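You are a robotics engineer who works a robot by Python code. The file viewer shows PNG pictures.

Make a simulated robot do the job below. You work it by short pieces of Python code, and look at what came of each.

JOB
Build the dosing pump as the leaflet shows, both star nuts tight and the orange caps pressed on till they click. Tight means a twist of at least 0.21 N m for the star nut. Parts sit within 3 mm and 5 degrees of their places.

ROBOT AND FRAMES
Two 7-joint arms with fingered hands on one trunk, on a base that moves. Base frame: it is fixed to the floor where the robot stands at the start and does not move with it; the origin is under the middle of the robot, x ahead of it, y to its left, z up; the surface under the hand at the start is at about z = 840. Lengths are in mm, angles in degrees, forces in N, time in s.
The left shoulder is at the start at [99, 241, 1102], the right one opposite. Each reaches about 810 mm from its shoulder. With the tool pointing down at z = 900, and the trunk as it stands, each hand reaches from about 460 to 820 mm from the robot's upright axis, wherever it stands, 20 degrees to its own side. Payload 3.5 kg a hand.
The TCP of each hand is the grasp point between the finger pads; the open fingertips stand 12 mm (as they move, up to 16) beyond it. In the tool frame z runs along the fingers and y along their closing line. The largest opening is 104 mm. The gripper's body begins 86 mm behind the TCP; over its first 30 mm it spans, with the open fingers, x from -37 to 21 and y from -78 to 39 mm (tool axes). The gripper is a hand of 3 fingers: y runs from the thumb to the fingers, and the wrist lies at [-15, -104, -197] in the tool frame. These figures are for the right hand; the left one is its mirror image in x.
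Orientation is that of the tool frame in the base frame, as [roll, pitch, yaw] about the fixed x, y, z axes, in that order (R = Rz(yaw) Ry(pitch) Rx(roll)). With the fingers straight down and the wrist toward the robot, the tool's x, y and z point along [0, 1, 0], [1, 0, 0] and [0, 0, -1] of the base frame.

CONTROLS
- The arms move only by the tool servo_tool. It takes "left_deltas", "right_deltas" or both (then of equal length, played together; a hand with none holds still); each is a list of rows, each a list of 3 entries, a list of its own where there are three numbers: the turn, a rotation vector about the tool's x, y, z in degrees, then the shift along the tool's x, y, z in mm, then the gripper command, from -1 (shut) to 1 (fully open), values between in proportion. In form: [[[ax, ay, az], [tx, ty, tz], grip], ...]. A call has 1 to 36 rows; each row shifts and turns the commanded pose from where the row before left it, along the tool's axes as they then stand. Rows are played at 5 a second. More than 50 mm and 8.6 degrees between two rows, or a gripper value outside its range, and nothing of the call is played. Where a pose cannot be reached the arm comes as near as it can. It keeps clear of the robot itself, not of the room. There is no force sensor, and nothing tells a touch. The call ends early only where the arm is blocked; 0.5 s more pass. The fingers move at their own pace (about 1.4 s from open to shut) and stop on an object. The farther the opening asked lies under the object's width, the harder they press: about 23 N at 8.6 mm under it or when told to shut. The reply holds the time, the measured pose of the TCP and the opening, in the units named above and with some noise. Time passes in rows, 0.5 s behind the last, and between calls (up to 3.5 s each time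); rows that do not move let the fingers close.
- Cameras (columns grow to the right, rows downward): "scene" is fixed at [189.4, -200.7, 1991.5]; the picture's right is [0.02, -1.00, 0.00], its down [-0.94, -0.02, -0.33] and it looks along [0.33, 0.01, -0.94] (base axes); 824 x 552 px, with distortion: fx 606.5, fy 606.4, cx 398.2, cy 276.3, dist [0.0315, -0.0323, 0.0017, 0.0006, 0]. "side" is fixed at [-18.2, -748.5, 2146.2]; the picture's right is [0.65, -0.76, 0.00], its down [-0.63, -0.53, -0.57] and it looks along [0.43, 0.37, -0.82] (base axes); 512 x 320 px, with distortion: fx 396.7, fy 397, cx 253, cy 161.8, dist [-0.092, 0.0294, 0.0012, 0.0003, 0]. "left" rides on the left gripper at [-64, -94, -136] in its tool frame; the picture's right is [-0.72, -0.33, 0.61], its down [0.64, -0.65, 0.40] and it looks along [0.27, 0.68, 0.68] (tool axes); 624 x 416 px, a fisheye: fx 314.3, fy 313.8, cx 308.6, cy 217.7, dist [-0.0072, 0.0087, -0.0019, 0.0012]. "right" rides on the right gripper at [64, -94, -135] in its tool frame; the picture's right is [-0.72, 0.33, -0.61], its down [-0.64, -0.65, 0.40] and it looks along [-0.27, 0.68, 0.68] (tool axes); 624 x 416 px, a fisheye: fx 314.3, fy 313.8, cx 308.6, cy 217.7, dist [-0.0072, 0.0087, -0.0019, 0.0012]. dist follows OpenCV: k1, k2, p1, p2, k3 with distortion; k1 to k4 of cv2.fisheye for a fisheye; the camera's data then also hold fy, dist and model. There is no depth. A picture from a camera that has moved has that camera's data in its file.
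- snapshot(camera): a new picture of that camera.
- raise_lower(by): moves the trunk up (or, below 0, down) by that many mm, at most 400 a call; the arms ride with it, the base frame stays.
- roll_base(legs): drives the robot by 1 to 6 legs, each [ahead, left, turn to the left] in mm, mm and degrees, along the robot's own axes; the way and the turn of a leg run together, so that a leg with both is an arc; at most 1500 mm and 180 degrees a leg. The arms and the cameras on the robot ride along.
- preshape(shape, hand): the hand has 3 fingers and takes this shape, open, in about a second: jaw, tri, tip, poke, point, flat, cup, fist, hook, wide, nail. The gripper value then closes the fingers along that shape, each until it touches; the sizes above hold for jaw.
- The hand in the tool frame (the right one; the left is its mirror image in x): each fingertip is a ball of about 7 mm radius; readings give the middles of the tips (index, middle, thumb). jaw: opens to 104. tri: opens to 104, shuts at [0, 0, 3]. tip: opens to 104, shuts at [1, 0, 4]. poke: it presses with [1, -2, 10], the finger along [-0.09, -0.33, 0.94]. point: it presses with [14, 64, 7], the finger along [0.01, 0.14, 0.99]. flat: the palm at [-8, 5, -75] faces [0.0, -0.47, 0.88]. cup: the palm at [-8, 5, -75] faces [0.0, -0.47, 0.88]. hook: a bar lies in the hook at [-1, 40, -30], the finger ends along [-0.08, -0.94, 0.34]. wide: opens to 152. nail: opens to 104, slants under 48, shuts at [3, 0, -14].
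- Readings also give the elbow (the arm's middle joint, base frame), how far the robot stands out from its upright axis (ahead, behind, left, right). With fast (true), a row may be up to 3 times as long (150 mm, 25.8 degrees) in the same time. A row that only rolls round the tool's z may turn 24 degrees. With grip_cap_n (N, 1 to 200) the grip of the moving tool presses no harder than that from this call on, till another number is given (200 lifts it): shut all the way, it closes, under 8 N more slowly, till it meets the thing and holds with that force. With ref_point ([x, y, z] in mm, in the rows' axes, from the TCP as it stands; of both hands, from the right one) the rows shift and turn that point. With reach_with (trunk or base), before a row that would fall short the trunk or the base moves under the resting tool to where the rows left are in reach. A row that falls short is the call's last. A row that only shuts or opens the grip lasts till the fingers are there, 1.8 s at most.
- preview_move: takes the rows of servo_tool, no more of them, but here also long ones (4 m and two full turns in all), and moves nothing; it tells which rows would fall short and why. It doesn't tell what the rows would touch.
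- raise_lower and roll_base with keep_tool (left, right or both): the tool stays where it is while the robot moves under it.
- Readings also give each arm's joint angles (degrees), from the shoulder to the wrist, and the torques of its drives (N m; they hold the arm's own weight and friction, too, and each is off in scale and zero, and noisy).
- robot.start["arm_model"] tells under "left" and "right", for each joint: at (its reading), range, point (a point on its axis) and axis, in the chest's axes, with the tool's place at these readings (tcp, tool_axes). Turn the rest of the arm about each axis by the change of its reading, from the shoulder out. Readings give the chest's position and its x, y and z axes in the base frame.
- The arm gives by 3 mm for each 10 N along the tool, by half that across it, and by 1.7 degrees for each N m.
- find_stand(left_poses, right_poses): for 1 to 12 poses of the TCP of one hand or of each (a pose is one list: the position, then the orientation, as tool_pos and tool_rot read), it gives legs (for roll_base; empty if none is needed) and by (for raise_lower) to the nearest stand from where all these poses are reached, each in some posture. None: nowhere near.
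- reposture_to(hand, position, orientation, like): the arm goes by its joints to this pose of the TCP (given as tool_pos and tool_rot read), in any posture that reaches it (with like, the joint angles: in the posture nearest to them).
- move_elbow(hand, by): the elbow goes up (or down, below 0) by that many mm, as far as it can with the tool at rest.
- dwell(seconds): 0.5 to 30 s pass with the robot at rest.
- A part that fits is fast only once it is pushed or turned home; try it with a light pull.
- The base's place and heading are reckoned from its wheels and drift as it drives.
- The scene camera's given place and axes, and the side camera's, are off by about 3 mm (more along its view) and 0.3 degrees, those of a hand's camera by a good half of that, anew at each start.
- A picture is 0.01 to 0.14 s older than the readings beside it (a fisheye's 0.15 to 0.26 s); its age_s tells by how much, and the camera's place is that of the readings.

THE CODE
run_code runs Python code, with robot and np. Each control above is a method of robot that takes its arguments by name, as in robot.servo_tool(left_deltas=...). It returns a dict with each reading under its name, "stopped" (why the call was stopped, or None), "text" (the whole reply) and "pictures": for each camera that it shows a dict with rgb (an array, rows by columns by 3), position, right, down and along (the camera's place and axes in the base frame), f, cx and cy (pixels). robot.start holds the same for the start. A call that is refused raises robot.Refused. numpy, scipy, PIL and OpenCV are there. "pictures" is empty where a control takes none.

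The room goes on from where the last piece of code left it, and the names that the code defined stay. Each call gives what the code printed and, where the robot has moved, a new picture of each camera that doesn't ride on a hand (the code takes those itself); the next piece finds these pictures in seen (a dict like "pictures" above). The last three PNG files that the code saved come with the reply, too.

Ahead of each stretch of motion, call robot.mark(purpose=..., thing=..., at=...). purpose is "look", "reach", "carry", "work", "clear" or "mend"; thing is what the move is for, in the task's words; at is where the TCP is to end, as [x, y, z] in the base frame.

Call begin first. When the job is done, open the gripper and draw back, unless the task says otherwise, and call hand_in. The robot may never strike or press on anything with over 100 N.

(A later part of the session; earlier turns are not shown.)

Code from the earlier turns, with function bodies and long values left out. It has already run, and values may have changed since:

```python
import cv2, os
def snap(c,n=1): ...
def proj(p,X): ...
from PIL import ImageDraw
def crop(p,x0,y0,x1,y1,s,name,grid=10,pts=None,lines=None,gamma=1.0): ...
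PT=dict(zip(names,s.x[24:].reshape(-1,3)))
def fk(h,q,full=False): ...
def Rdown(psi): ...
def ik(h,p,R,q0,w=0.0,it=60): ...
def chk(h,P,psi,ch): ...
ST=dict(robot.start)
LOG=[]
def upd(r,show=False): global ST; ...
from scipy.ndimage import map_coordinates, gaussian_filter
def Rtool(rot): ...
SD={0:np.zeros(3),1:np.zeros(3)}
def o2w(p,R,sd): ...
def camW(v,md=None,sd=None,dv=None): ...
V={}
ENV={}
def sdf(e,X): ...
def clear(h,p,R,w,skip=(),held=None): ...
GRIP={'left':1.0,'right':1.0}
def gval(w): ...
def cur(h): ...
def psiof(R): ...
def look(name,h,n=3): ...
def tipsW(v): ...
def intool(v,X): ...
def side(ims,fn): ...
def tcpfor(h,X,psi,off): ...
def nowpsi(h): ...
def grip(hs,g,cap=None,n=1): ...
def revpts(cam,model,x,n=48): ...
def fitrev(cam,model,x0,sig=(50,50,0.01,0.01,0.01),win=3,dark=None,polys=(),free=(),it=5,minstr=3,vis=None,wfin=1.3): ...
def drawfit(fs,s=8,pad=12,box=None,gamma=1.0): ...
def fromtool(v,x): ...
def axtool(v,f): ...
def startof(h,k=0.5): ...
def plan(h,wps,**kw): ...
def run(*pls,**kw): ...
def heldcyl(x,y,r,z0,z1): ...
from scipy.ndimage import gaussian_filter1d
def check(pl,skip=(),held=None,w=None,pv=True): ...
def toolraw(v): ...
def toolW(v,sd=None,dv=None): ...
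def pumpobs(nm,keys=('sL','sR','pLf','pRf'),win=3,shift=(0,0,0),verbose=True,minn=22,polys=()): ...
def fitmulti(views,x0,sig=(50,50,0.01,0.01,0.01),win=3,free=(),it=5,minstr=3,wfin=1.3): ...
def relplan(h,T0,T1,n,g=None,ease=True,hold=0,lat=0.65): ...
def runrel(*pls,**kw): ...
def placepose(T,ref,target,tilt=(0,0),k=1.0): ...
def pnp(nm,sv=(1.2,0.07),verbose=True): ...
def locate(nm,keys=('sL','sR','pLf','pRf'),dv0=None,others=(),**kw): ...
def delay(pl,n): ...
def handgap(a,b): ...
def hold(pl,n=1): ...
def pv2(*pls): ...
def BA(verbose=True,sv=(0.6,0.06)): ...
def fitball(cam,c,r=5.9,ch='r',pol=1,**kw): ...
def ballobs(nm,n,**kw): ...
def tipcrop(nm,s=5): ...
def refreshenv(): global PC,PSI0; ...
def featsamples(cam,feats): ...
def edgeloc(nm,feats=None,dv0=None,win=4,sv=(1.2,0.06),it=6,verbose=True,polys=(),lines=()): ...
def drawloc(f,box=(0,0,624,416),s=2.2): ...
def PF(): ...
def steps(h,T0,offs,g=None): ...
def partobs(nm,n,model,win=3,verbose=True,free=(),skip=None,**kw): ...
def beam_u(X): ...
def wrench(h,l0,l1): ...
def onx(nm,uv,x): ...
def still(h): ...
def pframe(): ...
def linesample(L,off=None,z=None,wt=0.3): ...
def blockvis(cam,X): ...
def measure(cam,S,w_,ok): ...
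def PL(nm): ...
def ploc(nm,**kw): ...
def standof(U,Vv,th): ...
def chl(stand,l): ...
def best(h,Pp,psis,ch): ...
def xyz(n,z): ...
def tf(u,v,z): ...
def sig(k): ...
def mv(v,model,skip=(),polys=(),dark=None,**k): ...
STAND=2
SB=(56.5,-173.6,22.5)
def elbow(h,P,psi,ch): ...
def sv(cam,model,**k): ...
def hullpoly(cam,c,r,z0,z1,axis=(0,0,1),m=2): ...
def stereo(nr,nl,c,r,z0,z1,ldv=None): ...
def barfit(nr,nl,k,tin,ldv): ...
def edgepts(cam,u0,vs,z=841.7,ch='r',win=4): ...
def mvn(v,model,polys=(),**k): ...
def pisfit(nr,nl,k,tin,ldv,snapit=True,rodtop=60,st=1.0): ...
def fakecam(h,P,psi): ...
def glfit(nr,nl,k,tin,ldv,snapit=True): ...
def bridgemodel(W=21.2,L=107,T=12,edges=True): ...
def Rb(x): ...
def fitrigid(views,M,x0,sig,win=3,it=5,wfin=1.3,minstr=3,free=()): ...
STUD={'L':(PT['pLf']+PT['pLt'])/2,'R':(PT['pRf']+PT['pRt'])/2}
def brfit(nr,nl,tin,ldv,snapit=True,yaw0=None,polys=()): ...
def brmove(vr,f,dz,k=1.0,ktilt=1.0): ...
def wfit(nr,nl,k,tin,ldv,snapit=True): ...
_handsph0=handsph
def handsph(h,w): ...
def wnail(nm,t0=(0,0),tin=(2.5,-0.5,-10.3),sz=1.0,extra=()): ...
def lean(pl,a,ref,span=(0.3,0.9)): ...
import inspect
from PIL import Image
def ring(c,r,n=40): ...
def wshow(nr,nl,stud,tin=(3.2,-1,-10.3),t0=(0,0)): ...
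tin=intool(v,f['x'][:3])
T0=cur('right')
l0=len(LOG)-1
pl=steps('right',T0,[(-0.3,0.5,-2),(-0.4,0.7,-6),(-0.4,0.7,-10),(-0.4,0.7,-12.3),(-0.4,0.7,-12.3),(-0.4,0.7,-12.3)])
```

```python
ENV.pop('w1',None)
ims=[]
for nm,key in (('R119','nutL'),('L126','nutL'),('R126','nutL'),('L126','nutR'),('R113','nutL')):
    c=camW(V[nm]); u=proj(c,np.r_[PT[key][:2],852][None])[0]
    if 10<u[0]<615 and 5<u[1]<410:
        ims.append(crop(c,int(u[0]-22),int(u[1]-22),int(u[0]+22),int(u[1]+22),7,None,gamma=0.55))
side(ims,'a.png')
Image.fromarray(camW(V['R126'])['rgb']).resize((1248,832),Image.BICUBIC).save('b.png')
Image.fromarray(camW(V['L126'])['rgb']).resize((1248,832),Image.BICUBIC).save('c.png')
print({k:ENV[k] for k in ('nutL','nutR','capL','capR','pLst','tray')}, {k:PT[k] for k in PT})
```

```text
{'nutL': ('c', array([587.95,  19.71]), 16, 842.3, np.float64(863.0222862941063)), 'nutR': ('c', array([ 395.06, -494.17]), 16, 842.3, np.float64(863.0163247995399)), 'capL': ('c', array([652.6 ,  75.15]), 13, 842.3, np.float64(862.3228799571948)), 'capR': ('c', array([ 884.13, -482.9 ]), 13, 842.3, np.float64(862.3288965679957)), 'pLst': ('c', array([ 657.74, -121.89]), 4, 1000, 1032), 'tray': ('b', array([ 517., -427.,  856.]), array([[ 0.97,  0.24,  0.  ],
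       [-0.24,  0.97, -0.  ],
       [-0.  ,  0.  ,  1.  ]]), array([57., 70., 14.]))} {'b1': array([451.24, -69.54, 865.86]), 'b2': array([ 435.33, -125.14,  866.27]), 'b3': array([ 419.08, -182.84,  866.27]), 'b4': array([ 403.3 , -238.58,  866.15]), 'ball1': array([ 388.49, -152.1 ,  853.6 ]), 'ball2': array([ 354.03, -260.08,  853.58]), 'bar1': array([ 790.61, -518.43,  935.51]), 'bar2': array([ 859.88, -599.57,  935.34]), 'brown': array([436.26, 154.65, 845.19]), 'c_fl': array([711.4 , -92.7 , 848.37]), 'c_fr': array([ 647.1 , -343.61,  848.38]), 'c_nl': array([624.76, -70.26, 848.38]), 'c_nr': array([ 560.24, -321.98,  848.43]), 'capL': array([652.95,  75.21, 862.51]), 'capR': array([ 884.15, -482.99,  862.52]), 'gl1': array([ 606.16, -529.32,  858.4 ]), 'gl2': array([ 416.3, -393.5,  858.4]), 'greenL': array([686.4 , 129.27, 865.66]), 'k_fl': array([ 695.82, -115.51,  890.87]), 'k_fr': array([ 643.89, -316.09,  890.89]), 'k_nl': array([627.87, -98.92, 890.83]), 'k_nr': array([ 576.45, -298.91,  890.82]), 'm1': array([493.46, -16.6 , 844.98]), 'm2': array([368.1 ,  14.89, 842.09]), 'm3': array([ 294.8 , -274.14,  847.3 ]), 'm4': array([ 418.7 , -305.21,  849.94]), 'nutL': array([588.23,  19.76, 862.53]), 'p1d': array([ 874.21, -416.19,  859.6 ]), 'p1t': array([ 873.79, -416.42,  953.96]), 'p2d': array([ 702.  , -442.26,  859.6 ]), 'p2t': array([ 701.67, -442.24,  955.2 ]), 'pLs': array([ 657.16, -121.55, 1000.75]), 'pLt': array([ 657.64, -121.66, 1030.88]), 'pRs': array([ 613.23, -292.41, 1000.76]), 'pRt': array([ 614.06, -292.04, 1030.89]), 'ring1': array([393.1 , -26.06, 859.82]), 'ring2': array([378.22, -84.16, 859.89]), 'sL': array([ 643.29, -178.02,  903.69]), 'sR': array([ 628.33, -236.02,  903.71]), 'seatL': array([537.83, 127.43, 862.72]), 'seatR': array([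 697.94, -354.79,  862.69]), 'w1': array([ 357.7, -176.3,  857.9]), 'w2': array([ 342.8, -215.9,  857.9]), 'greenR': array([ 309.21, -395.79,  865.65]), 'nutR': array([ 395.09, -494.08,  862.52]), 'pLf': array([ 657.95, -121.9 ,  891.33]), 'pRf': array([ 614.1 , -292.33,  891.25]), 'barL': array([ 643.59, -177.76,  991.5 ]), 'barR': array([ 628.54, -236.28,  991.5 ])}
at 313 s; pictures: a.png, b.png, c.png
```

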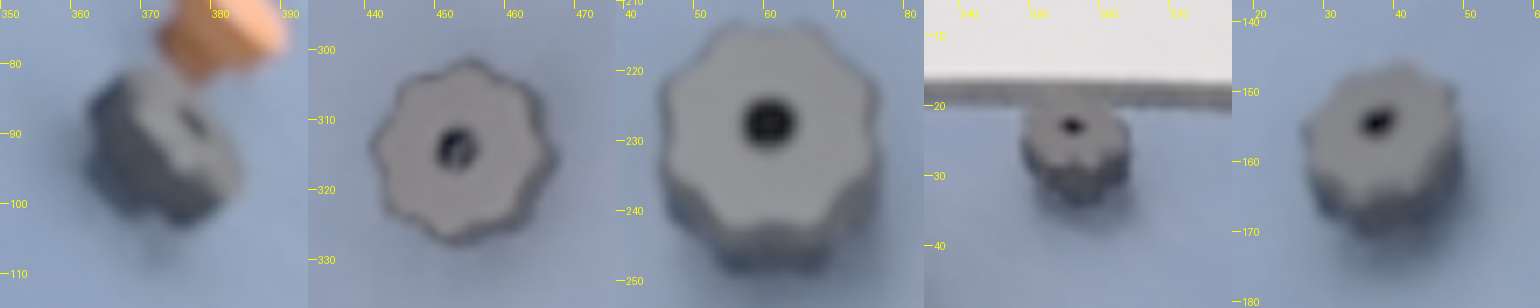

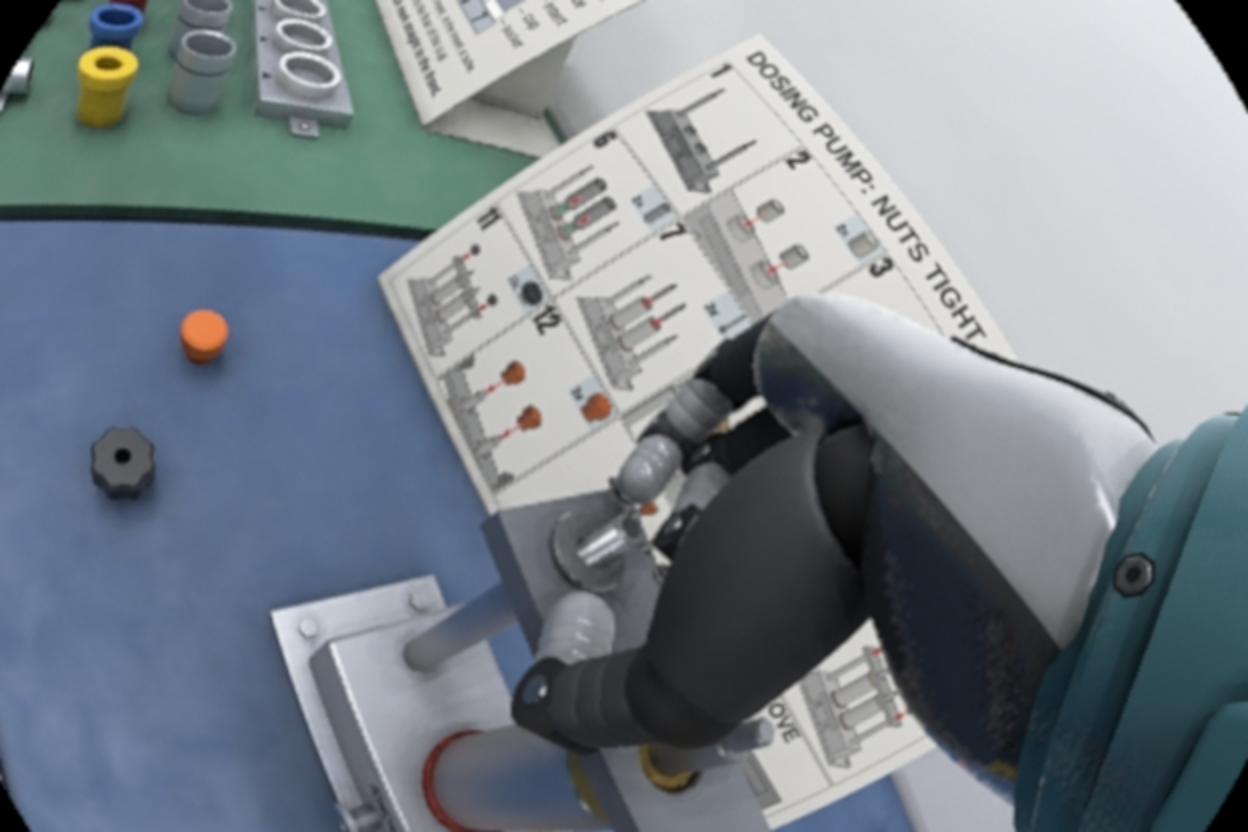

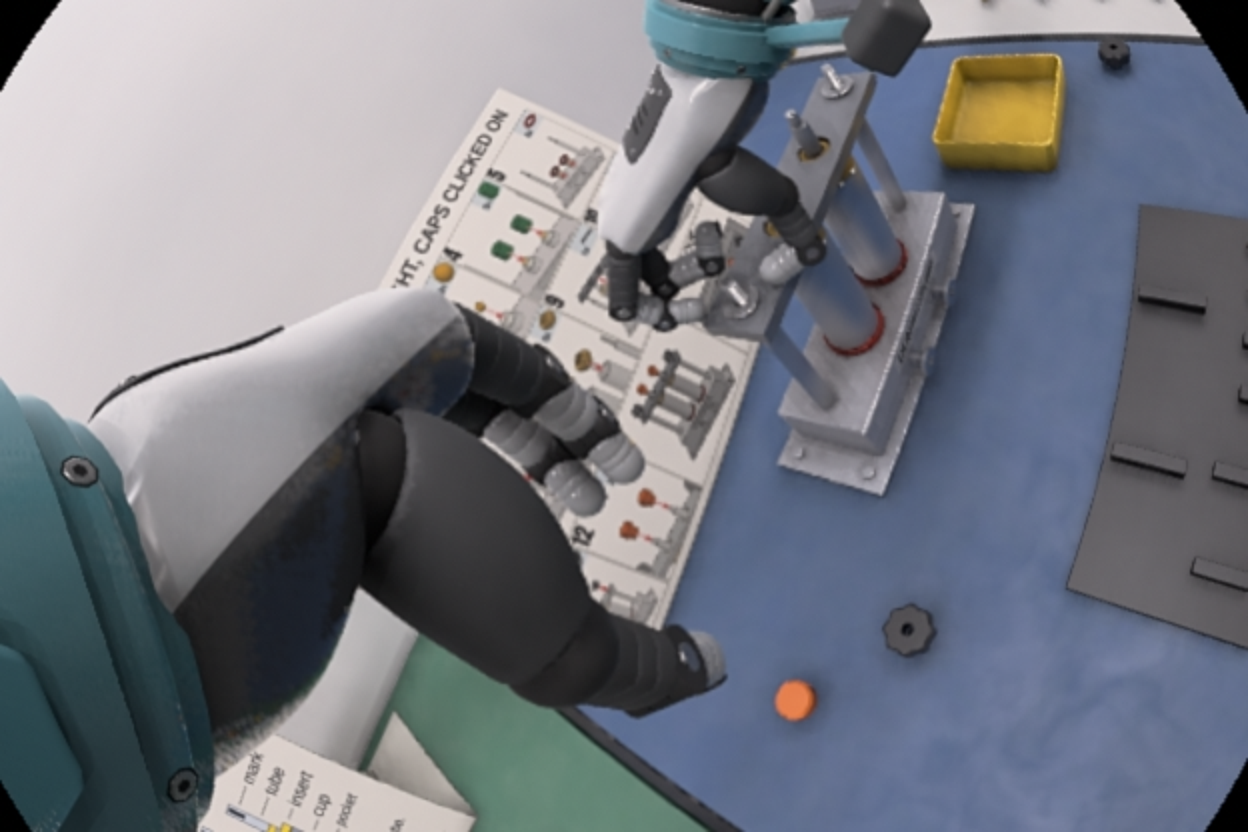

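```python
v=look('R127','right',n=8); c=camW(v)
im=crop(c,185,95,320,250,7,None,grid=0).rotate(-50,expand=True,resample=Image.BICUBIC); im.save('a.png')
v2=look('L127','left',n=8); c=camW(v2)
im=crop(c,300,150,385,290,8,None,grid=0).rotate(-70,expand=True,resample=Image.BICUBIC); im.save('b.png')
```

```text
at 313 s; pictures: a.png, b.png
```

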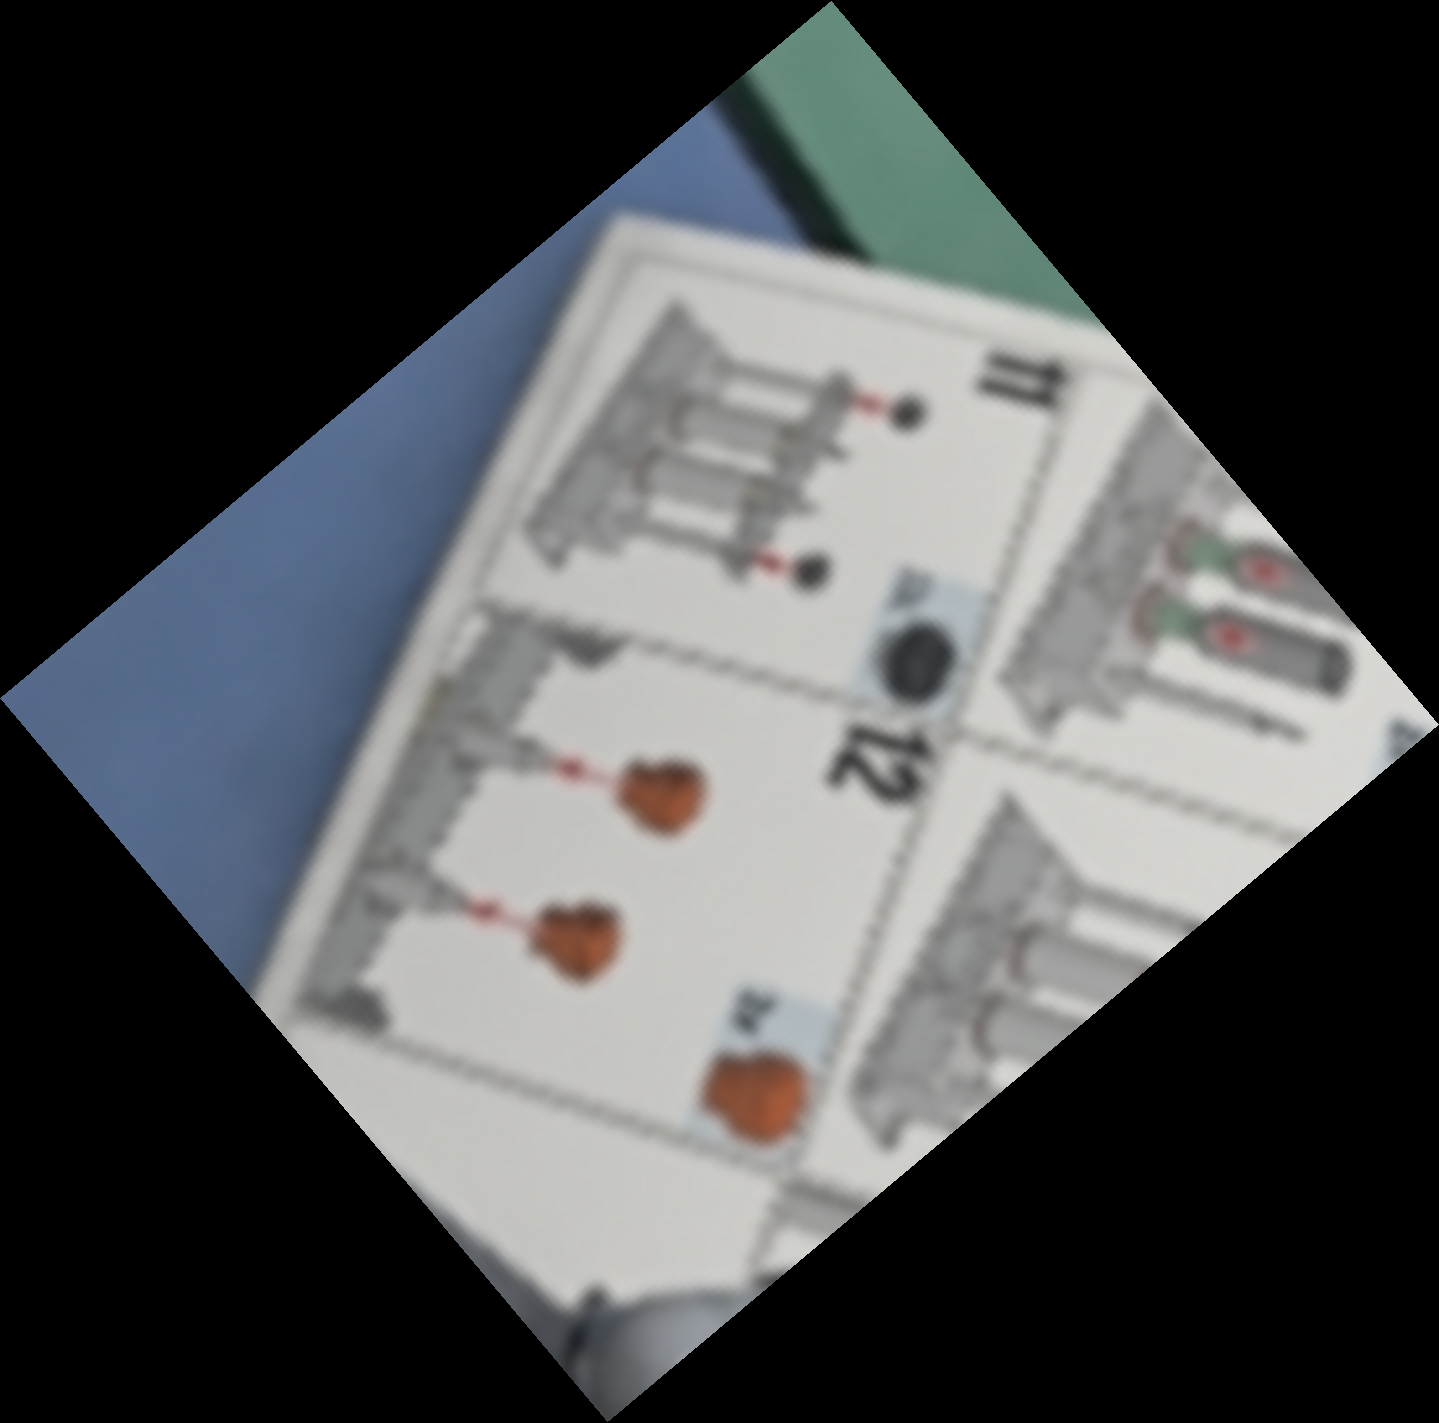

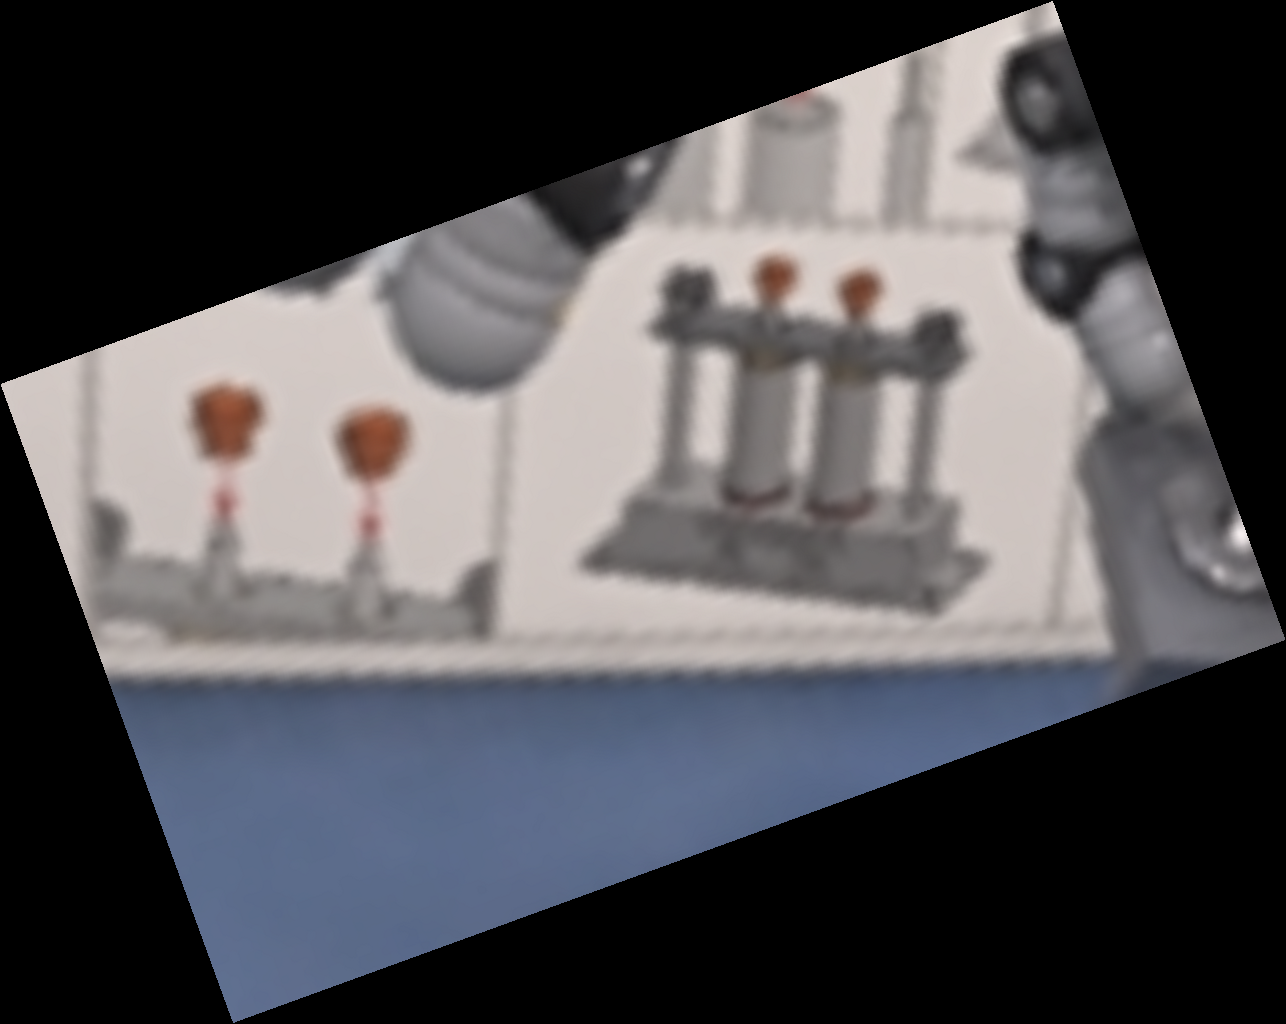

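```python
def rng(h,P,l,psis=range(-120,151,15),m=6):
    out=[]
    for psi in psis:
        c=chk(h,P,psi,chl(SB,l))
        out.append('%3d'%c[0] if c is not None and c[0]>=0 else '  .')
    return ' '.join(out)
print(' '*22+' '.join('%3d'%p for p in range(-120,151,15)))
for h,nm,P in (('right','nutL',np.r_[PT['nutL'][:2],858]),('right','nutR',np.r_[PT['nutR'][:2],858]),('right','studL',np.r_[STUD['L'][:2],1038]),('right','studR',np.r_[STUD['R'][:2],1038]),('left','nutL',np.r_[PT['nutL'][:2],858]),('left','studL',np.r_[STUD['L'][:2],1038])):
    for l in (50,100,150,200,290):
        print('%5s %6s l=%4d   '%(h,nm,l),rng(h,P,l))
```

```text
-120 -105 -90 -75 -60 -45 -30 -15   0  15  30  45  60  75  90 105 120 135 150
right   nutL l=  50      .   .   .   .   7  14  18  19  20  24  32  40  45  45  44  41  36  29  12
right   nutL l= 100      .   .   .   .   .  11  15  17  23  30  38  41  42  42  40  36  30   9   .
right   nutL l= 150      .   .   .   .   .   .  12  19  25  30  34  37  39  38  35  29   .   .   .
right   nutL l= 200      .   .   .   .   .   .   .  12  20  25  30  32  33  31  26   .   .   .   .
right   nutL l= 290      .   .   .   .   .   .   .   .   .   .   .   .   .   .   .   .   .   .   .
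right   nutR l=  50      .   .   .   .   .   .   .   .   .   .   0   5   9  14  17  20  21  22  21
right   nutR l= 100      .   .   .   .   .   .   .   .   .   0   5  10  15  19  23  25  27  28  28
right   nutR l= 150      .   .   3   3   1   0   0   1   4   8  12  17  22  26  24  22  24  31  36
right   nutR l= 200      .   0   6  12  12  10  10  11  14  17  21   0  31  10  12  16  30  46  42
right   nutR l= 290      3   8  14  21  28  31  31  32  34  37  41  19  50  30  36  45  50  43  36
right  studL l=  50      .   .   4  10  15  19  22  24  25  26  29  32  35  35  32  28  23  16   7
right  studL l= 100      .   .   6  12  17  20  23  24  24  27  31  36  39  39  35  30  24  17   3
right  studL l= 150      .   .   6  13  17  20  22  22  24  29  36  41  44  43  39  32  25  16   .
right  studL l= 200      .   .   .  11  16  18  19  21  26  33  41  47  50  48  42  35  26   .   .
right  studL l= 290      .   .   .   .  17  17  21  28  36  45  53  54  54  51  45  18   .   .   .
right  studR l=  50      .   5   9  11  12  14  16  16  14  15  18  22  28  34  29  24  19  15  12
right  studR l= 100      .   4  11  13  15  16  18  17  15  16  19  24  30  37  33  27  22  18  14
right  studR l= 150      .   3  10  15  17  18  18  18  19  19  22  27  33  40  37  30  24  19  16
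right  studR l= 200      .   4  11  17  18  18  17  21  24  24  27  32  38  46  41  33  26  21  17
right  studR l= 290      1   7  14  17  17  16  19  28  35  36  38  43  50  57  47  37  29  22  16
 left   nutL l=  50      .   .  20  28  33  36  38  37  35  32  25  20  17  10   2   .   .   .   .
 left   nutL l= 100      .   .   .  22  29  33  35  35  33  30  25  20  14   6   .   .   .   .   .
 left   nutL l= 150      .   .   .   .  21  28  31  31  29  26  22  16   8   .   .   .   .   .   .
 left   nutL l= 200      .   .   .   .   .   9  23  25  24  21  16   8   .   .   .   .   .   .   .
 left   nutL l= 290      .   .   .   .   .   .   .   .   .   .   .   .   .   .   .   .   .   .   .
 left  studL l=  50      .   .   .   .   .   5   8   7   4   .   .   .   .   .   .   .   .   .   .
 left  studL l= 100      .   .   .   .   .   1   6   6   3   .   .   .   .   .   .   .   .   .   .
 left  studL l= 150      .   .   .   .   .   .   2   3   0   .   .   .   .   .   .   .   .   .   .
 left  studL l= 200      .   .   .   .   .   .   .   .   .   .   .   .   .   .   .   .   .   .   .
 left  studL l= 290      .   .   .   .   .   .   .   .   .   .   .   .   .   .   .   .   .   .   .
at 313 s; pictures: none, as the robot has not moved
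```

```python
print(ENV['panel'],ENV['panel2'],ENV['leaflet'])
print([k for k in ST.keys()])
for l in LOG[-40::3]:
    try:
        p,R=o2w(l['right_tool_pos'],Rtool(l['right_tool_rot']),SD[STAND])
        print(np.round(p),round(psiof(R)),l['right_elbow'],l['right_joint angles'])
    except Exception as e: print(e)
for i in range(3):
    s=robot.snapshot('right'); print({k:s[k] for k in s if 'torq' in k}, list(s.keys())[:6])
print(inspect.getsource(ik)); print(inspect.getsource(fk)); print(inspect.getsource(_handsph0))
```

```text
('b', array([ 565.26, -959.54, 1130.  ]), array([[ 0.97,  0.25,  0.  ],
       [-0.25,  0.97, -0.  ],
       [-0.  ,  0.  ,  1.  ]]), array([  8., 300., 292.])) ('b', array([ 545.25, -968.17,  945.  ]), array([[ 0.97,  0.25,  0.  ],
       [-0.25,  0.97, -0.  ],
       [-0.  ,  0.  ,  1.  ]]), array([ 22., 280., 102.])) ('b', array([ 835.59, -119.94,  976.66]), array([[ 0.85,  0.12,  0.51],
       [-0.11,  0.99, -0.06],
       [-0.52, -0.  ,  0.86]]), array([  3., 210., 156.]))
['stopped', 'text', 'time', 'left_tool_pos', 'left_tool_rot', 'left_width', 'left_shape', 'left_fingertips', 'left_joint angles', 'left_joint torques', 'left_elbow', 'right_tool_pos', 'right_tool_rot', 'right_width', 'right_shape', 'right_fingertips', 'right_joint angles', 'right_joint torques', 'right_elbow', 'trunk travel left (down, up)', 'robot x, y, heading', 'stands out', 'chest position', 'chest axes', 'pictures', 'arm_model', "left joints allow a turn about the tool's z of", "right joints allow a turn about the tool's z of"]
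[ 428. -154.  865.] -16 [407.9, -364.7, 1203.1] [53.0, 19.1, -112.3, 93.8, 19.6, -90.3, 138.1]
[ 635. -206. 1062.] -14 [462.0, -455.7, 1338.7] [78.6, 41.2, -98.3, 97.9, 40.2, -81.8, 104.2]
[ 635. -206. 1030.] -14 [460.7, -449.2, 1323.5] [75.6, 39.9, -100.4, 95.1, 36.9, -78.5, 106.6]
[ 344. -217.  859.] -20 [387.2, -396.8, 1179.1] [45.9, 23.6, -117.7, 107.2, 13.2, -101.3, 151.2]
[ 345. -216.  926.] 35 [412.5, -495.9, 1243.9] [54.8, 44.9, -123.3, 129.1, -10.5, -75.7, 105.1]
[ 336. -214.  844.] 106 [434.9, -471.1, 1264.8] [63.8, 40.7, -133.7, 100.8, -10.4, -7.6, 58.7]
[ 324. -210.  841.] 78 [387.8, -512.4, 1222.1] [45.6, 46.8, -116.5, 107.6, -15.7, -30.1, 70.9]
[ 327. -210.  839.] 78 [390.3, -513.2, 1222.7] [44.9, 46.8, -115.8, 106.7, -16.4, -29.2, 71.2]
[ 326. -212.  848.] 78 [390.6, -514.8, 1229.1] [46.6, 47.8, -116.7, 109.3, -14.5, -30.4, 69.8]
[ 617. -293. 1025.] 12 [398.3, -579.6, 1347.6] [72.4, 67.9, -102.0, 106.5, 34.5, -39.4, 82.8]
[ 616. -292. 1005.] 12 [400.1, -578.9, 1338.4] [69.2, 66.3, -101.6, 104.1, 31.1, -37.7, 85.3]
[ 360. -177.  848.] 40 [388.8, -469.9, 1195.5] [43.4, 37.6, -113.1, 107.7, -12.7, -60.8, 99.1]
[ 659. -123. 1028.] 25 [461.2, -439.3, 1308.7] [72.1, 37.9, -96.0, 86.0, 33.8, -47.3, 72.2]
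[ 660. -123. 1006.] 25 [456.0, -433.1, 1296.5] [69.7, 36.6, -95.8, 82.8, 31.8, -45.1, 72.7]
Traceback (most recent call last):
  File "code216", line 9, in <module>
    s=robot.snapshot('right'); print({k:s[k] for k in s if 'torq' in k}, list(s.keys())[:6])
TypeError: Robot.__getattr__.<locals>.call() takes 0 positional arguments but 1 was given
at 313 s; pictures: none, as the robot has not moved
```

```python
for i in range(3):
    s=robot.snapshot(camera='right'); print({k:s[k] for k in s if 'torq' in k}, list(s.keys())[:8])
print(robot.start['arm_model']['right'])
print(ST['chest position'],ST['chest axes'],ST['robot x, y, heading'])
```

```text
{} ['stopped', 'text', 'taken', 'pictures']
{} ['stopped', 'text', 'taken', 'pictures']
{} ['stopped', 'text', 'taken', 'pictures']
{'at': [109.09, 59.07, -41.05, 108.25, 81.35, -115.17, 40.59], 'range': [[-66.0, 170.0], [-23.0, 147.0], [-147.0, 147.0], [2.0, 144.0], [-164.0, 164.0], [-115.0, 115.0], [-172.0, 172.0]], 'point': [[20.0, -173.5, 0.0], [20.0, -240.5, 0.0], [64.0, -318.1, 15.2], [174.7, -489.5, 76.5], [201.2, -457.4, 160.3], [223.7, -345.9, 311.6], [265.7, -345.9, 276.1]], 'axis': [[0.0, -1.0, 0.0], [0.3271, 0.0, -0.945], [0.4858, -0.8578, 0.1682], [-0.8261, -0.3877, 0.409], [0.1191, 0.5892, 0.7992], [0.4203, -0.7591, 0.497], [0.7634, -0.0001, -0.6459]], 'slides': [False, False, False, False, False, False, False], 'tcp': [369.2, -330.8, 142.3], 'tool_axes': [[-0.0001, 1.0, -0.0003], [0.9753, 0.0002, 0.221], [0.221, -0.0003, -0.9753]]}
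[63.7, -168.4, 1396.4] [[0.9222, 0.3859, -0.0256], [-0.386, 0.9225, 0.0], [0.0236, 0.0099, 0.9997]] [56.5, -173.6, 22.5]
at 313 s; pictures: none, as the robot has not moved
```

```python
def clear0(p,psi,w,skip):
    S=_handsph0('right',w); X=S[:,:3]@Rdown(psi).T+p; out=[]
    for n,e in ENV.items():
        if n in skip: continue
        d=sdf(e,X)-S[:,3]; out.append((round(float(d.min()),1),n,int(d.argmin())))
    return sorted(out)
print(ENV['rodL'],ENV['rodR'],ENV['bridge'])
for s in 'RL':
    for psi in range(-90,136,15):
        p=np.r_[tcpfor('right',STUD[s],psi,(0,-1.5)),1031]
        print(s,psi,clear0(p,psi,42,('pLst','pRst','bridge'))[:2],clear0(p,psi,28,('pLst','pRst','bridge'))[:1])
```

```text
('c', array([ 643.59, -177.76]), 5.8, 991, 1044) ('c', array([ 628.54, -236.28]), 5.8, 991, 1044) ('b', array([ 635.94, -206.98, 1005.8 ]), array([[ 0.97,  0.25,  0.  ],
       [-0.25,  0.97, -0.  ],
       [-0.  ,  0.  ,  1.  ]]), array([ 21.2, 105.3,   5.3]))
R -90 [(9.4, 'rodR', 22), (21.2, 'bossR', 20)] [(15.0, 'rodR', 22)]
R -75 [(16.5, 'rodR', 22), (23.3, 'glR', 20)] [(20.0, 'rodR', 22)]
R -60 [(25.5, 'rodR', 22), (26.3, 'pRs', 20)] [(22.6, 'pRs', 20)]
R -45 [(26.2, 'pRs', 20), (32.0, 'glR', 20)] [(22.6, 'pRs', 20)]
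R -30 [(26.2, 'pRs', 20), (37.6, 'glR', 20)] [(22.5, 'pRs', 20)]
R -15 [(26.2, 'pRs', 20), (40.2, 'glR', 0)] [(22.5, 'pRs', 20)]
R 0 [(26.1, 'pRs', 20), (33.9, 'glR', 0)] [(22.5, 'pRs', 20)]
R 15 [(26.1, 'pRs', 20), (28.1, 'glR', 0)] [(22.5, 'pRs', 20)]
R 30 [(21.4, 'rodR', 2), (23.5, 'glR', 0)] [(22.2, 'rodR', 4)]
R 45 [(11.7, 'rodR', 2), (20.6, 'bossR', 0)] [(14.1, 'rodR', 4)]
R 60 [(4.9, 'rodR', 2), (18.4, 'bossR', 0)] [(9.3, 'rodR', 4)]
R 75 [(2.0, 'rodR', 12), (19.1, 'bossR', 0)] [(7.2, 'rodR', 12)]
R 90 [(-4.9, 'rodR', 12), (17.6, 'bossR', 10)] [(1.9, 'rodR', 12)]
R 105 [(3.4, 'rodR', 12), (17.9, 'bossR', 10)] [(5.7, 'rodR', 12)]
R 120 [(15.9, 'rodR', 12), (21.0, 'glR', 10)] [(15.2, 'rodR', 12)]
R 135 [(24.6, 'glR', 10), (25.8, 'rodR', 10)] [(22.5, 'pRs', 20)]
L -90 [(-4.9, 'rodL', 12), (17.7, 'bossL', 10)] [(1.9, 'rodL', 12)]
L -75 [(3.2, 'rodL', 12), (17.9, 'bossL', 10)] [(5.6, 'rodL', 12)]
L -60 [(15.6, 'rodL', 12), (21.0, 'glL', 10)] [(15.0, 'rodL', 12)]
L -45 [(24.5, 'glL', 10), (25.6, 'rodL', 10)] [(22.6, 'pLs', 20)]
L -30 [(26.2, 'pLs', 20), (29.8, 'glL', 10)] [(22.5, 'pLs', 20)]
L -15 [(26.2, 'pLs', 20), (36.1, 'glL', 10)] [(22.5, 'pLs', 20)]
L 0 [(26.2, 'pLs', 20), (38.1, 'glL', 20)] [(22.5, 'pLs', 20)]
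L 15 [(26.2, 'pLs', 20), (32.5, 'glL', 20)] [(22.5, 'pLs', 20)]
L 30 [(26.2, 'pLs', 20), (26.3, 'rodL', 22)] [(22.5, 'pLs', 20)]
L 45 [(17.2, 'rodL', 22), (23.6, 'glL', 20)] [(20.5, 'rodL', 22)]
L 60 [(9.8, 'rodL', 22), (21.3, 'glL', 20)] [(15.4, 'rodL', 22)]
L 75 [(6.6, 'rodL', 22), (20.0, 'bossL', 20)] [(13.3, 'rodL', 22)]
L 90 [(9.3, 'rodL', 22), (21.2, 'bossL', 20)] [(15.0, 'rodL', 22)]
L 105 [(16.3, 'rodL', 22), (23.3, 'glL', 20)] [(19.9, 'rodL', 22)]
L 120 [(25.3, 'rodL', 22), (26.2, 'pLs', 20)] [(22.5, 'pLs', 20)]
L 135 [(26.2, 'pLs', 20), (31.9, 'glL', 20)] [(22.5, 'pLs', 20)]
at 313 s; pictures: none, as the robot has not moved
```

```python
p,R=startof('right'); psi=52
xy=tcpfor('right',PT['nutR'],psi,(0,-1.5))
pl=plan('right',[(p[0],p[1],1025,25),(p[0]-12,p[1]-2,1047,26),(590,-170,1050,32),(440,-420,950,48),(xy[0],xy[1],890,psi)],slow=(15,10))
pl=hold(pl,1)
c,ok=check(pl,w=34,skip=('bridge',))
c2,_=check(dict(pl,start=pl['poses'][1],poses=pl['poses'][2:],gs=pl['gs'][2:]),w=34,pv=False)
if ok and c>6 and c2>6:
    robot.mark(purpose='reach',thing='right star nut',at=[float(xy[0]),float(xy[1]),858.0])
    r=run(pl)
    r=upd(robot.preshape(shape='tri',hand='right')); GRIP['right']=1.0
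    print(ST['right_fingertips'],ST['right_width'])
    v=look('R128','right')
    Image.fromarray(camW(v)['rgb']).resize((1248,832),Image.BICUBIC).save('b.png')
```

```text
right 20 rows; clearance [(10.7, 'pLst', 0.0, 20), (16.1, 'pLs', 0.0, 32), (24.8, 'glL', 0.0, 21), (28.0, 'rodL', 0.3, 26)] every row is in reach
right 18 rows; clearance [(16.7, 'pLst', 0.3, 11), (29.8, 'bridge', 0.0, 11), (30.4, 'rodL', 3.3, 1), (32.3, 'nutR', 17.0, 11)] 
right at [ 395.92 -491.42  889.5 ] err [-0.09  1.48 -0.5 ] rot [179.9, 0.0, 141.8] w 33.8 t 316.7
[[8.1, 57.9, 2.8], [-8.8, 54.8, 6.0], [1.6, -58.2, 1.9]] 99.2
at 318 s; pictures: scene, side, b.png
```

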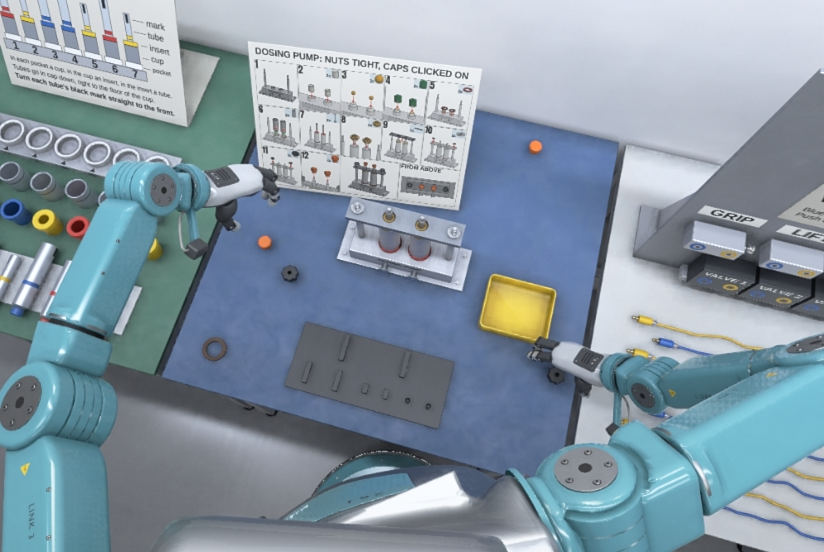

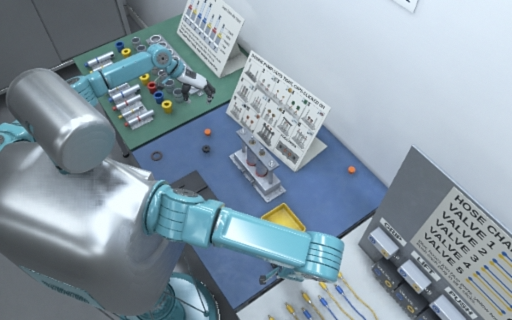

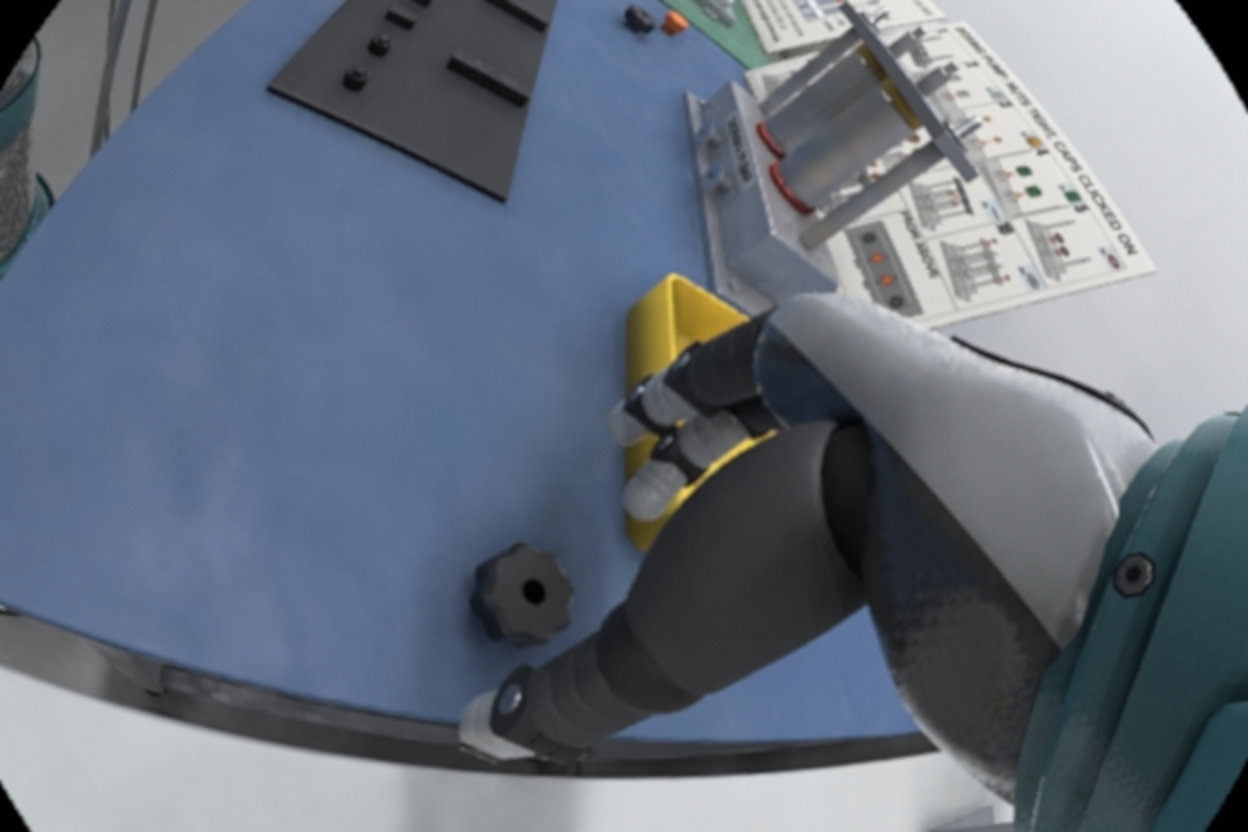

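```python
NH=[('c',3.9,0,-1,'y','all')]
def unwarp(cam,c,hw=22,s=14,gamma=0.55,Rm=np.eye(3)):
    g=np.linspace(-hw,hw,int(2*hw*s)); X,Y=np.meshgrid(g,-g)
    P=np.stack([X.ravel(),Y.ravel(),0*X.ravel()],1)@Rm.T+c; u=proj(cam,P).astype(np.float32)
    a=cv2.remap(cam['rgb'],u[:,0].reshape(X.shape),u[:,1].reshape(X.shape),cv2.INTER_CUBIC)
    return Image.fromarray((255*(a/255.)**gamma).astype(np.uint8))
def outline(cam,c,r0=11,r1=19,Rm=np.eye(3)):
    th=np.radians(np.arange(0,360,3)); rr=np.arange(r0,r1,0.05)
    P=np.stack([np.outer(np.cos(th),rr),np.outer(np.sin(th),rr),np.zeros((len(th),len(rr)))],-1).reshape(-1,3)@Rm.T+c; u=proj(cam,P)
    G=0
    for k in range(3):
        I=map_coordinates(cam['rgb'][...,k].astype(float),[u[:,1],u[:,0]],order=3).reshape(len(th),-1); G=G+gaussian_filter1d(I,7,axis=1,order=1)**2
    G=np.sqrt(G)*20; j=G[:,10:-10].argmax(1)+10
    return th,rr[j],G.max(1)
v=V['R128']; cam=camW(v)
f=fitmulti([mvn(v,NH)],np.r_[PT['nutR'][:2],862.5,0,0],sig=(6,6,0.01,0.01,0.01),win=5,free=((0,'r'),))
print(f['x'],f['ex'],f['rms'],f['n'],intool(v,f['x'][:3]))
c=f['x'][:3]
im=unwarp(cam,c); th,rr,g=outline(cam,c); d=ImageDraw.Draw(im)
for t,r_,gg in zip(th,rr,g):
    x=(22+r_*np.cos(t))*14; y=(22-r_*np.sin(t))*14; d.ellipse([x-2,y-2,x+2,y+2],fill=(255,0,0) if gg>4 else (0,0,255))
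side([im,drawfit(f['per'][0],s=7,pad=30,gamma=0.55)],'a.png')
```

```text
[ 396.59 -494.82  862.5    -0.     -0.  ] [0.06] 0.09 [48] [-1.57 -1.38 28.1 ]
at 318 s; pictures: a.png
```

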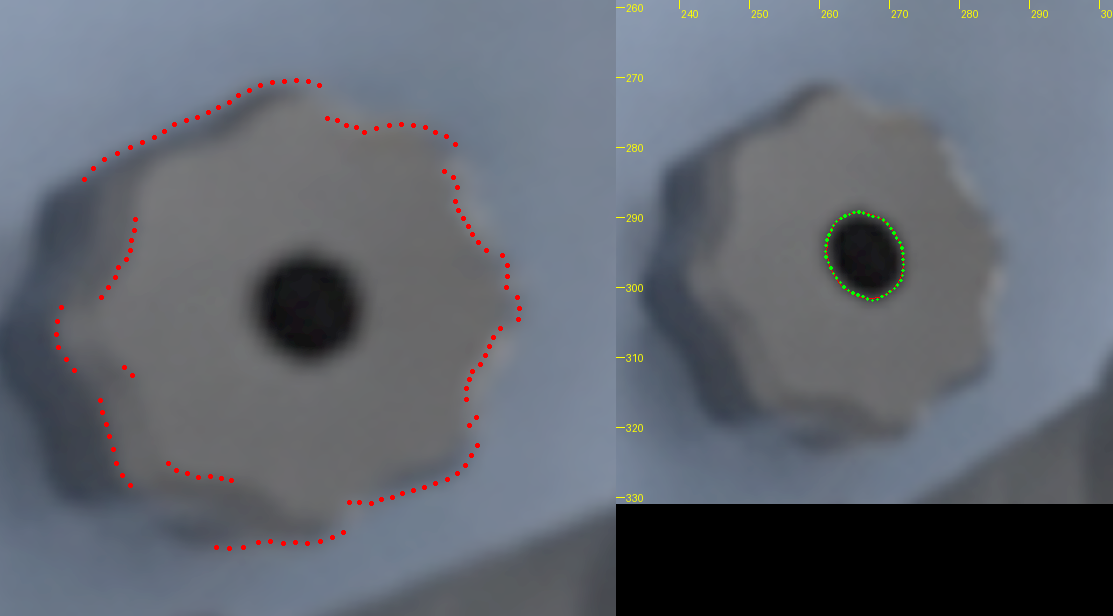

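```python
T0=cur('right'); v=V['R128']; pv_,Rv=toolW(v)
psi=47
tgt=np.r_[tcpfor('right',c,psi,(0,-0.3)),858.2]
dp=tgt-pv_
T1=(T0[0]+dp,Rdown(psi))
pl=relplan('right',T0,T1,6,g=gval(46),hold=2)
pl['gs'][:6]=np.linspace(1,gval(46),5)[1:].tolist()+[gval(46)]*2
print(dp, clear('right',T1[0],T1[1],46,skip=('nutR',))[:3])
r=runrel(pl)
v=look('R129','right')
f=fitmulti([mvn(v,NH)],np.r_[c,0,0],sig=(6,6,0.01,0.01,0.01),win=5)
print(f['x'],f['rms'],f['n'],intool(v,f['x'][:3]),ST['right_fingertips'])
side([drawfit(f['per'][0],s=6,pad=45,gamma=0.55)],'a.png')
```

```text
[  0.61  -1.84 -32.4 ] [(1.8, 'tray', 12), (4.3, 'table', 0), (148.0, 'mat', 4)]
right at [ 396.63 -494.22  856.8 ] moved [  0.1  -2.1 -33.4] asked [  0.61  -1.84 -32.4 ] rot [180.0, 0.0, 137.0] w 44.8 t 319.4
[ 395.77 -494.85  862.5    -0.     -0.  ] 0.1 [48] [-0.18 -1.   -5.44] [[8.4, 29.2, 4.2], [-9.7, 29.3, 4.3], [-0.1, -29.7, 3.0]]
at 319 s; pictures: scene, side, a.png
```

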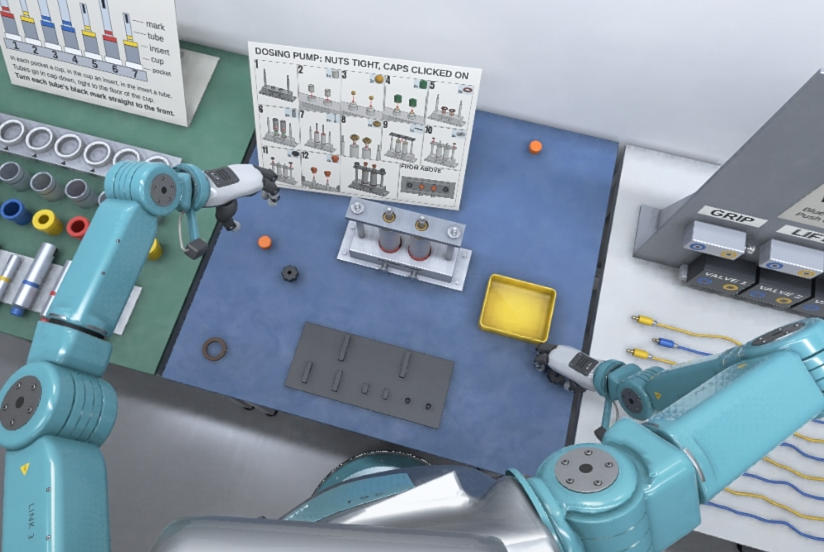

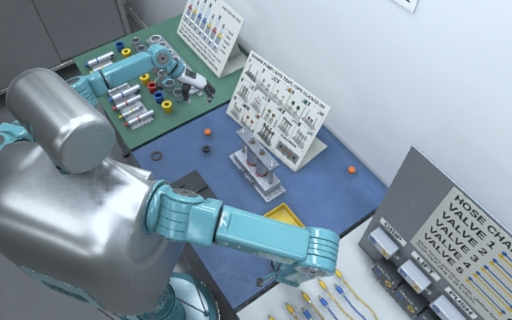

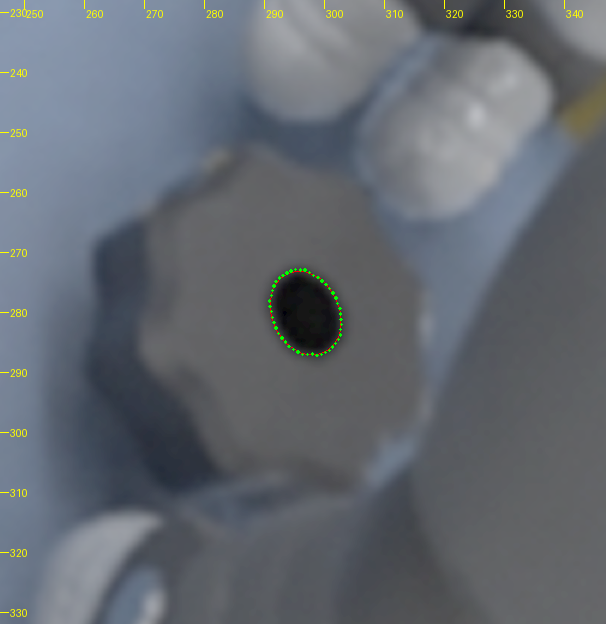

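```python
def star(c,ph,z=0,Rm=np.eye(3),ro=15.9,ri=13.3):
    th=np.radians(np.arange(0,361,3)); k=np.abs(np.sin(4*(th-np.radians(ph)))); r=ro-(ro-ri)*k**1.3
    return np.stack([r*np.cos(th),r*np.sin(th),0*th+z],1)@Rm.T+c
cam=camW(v); c=f['x'][:3]
L=[proj(cam,star(c,2,z)) for z in (0,-12)]
c8=camW(V['R119']); cL=np.r_[PT['nutL'][:2],862.5]
f8=fitmulti([mvn(V['R119'],NH)],np.r_[cL,0,0],sig=(6,6,0.01,0.01,0.01),win=5); cL=f8['x'][:3]; print(cL)
L8=[proj(c8,star(cL,0,z)) for z in (0,-12)]+[proj(c8,ring(cL-[0,0,20.5],8))]
side([crop(cam,245,235,335,325,7,None,lines=L,gamma=0.55),crop(c8,352,72,396,116,14,None,lines=L8,gamma=0.55)],'a.png')
s1=snap('scene',3)['rgb'].astype(float)
def ymask(a): return (a[...,0]-a[...,2]>70)&(a[...,1]-a[...,2]>55)
def traystat(a):
    m=ymask(a.astype(float))[265:345,470:565]; ys,xs=np.nonzero(m); return xs.mean()+470,ys.mean()+265,xs.min()+470,ys.min()+265,xs.max()+470,len(xs)
print(traystat(s1),traystat(robot.start['pictures']['scene']['rgb']))
```

```text
[586.43  20.29 862.5 ]
(np.float64(517.4413774973711), np.float64(308.4950052576236), np.int64(480), np.int64(275), np.int64(555), 3804) (np.float64(517.1657754010695), np.float64(302.06417112299465), np.int64(481), np.int64(265), np.int64(564), 187)
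at 319 s; pictures: a.png
```

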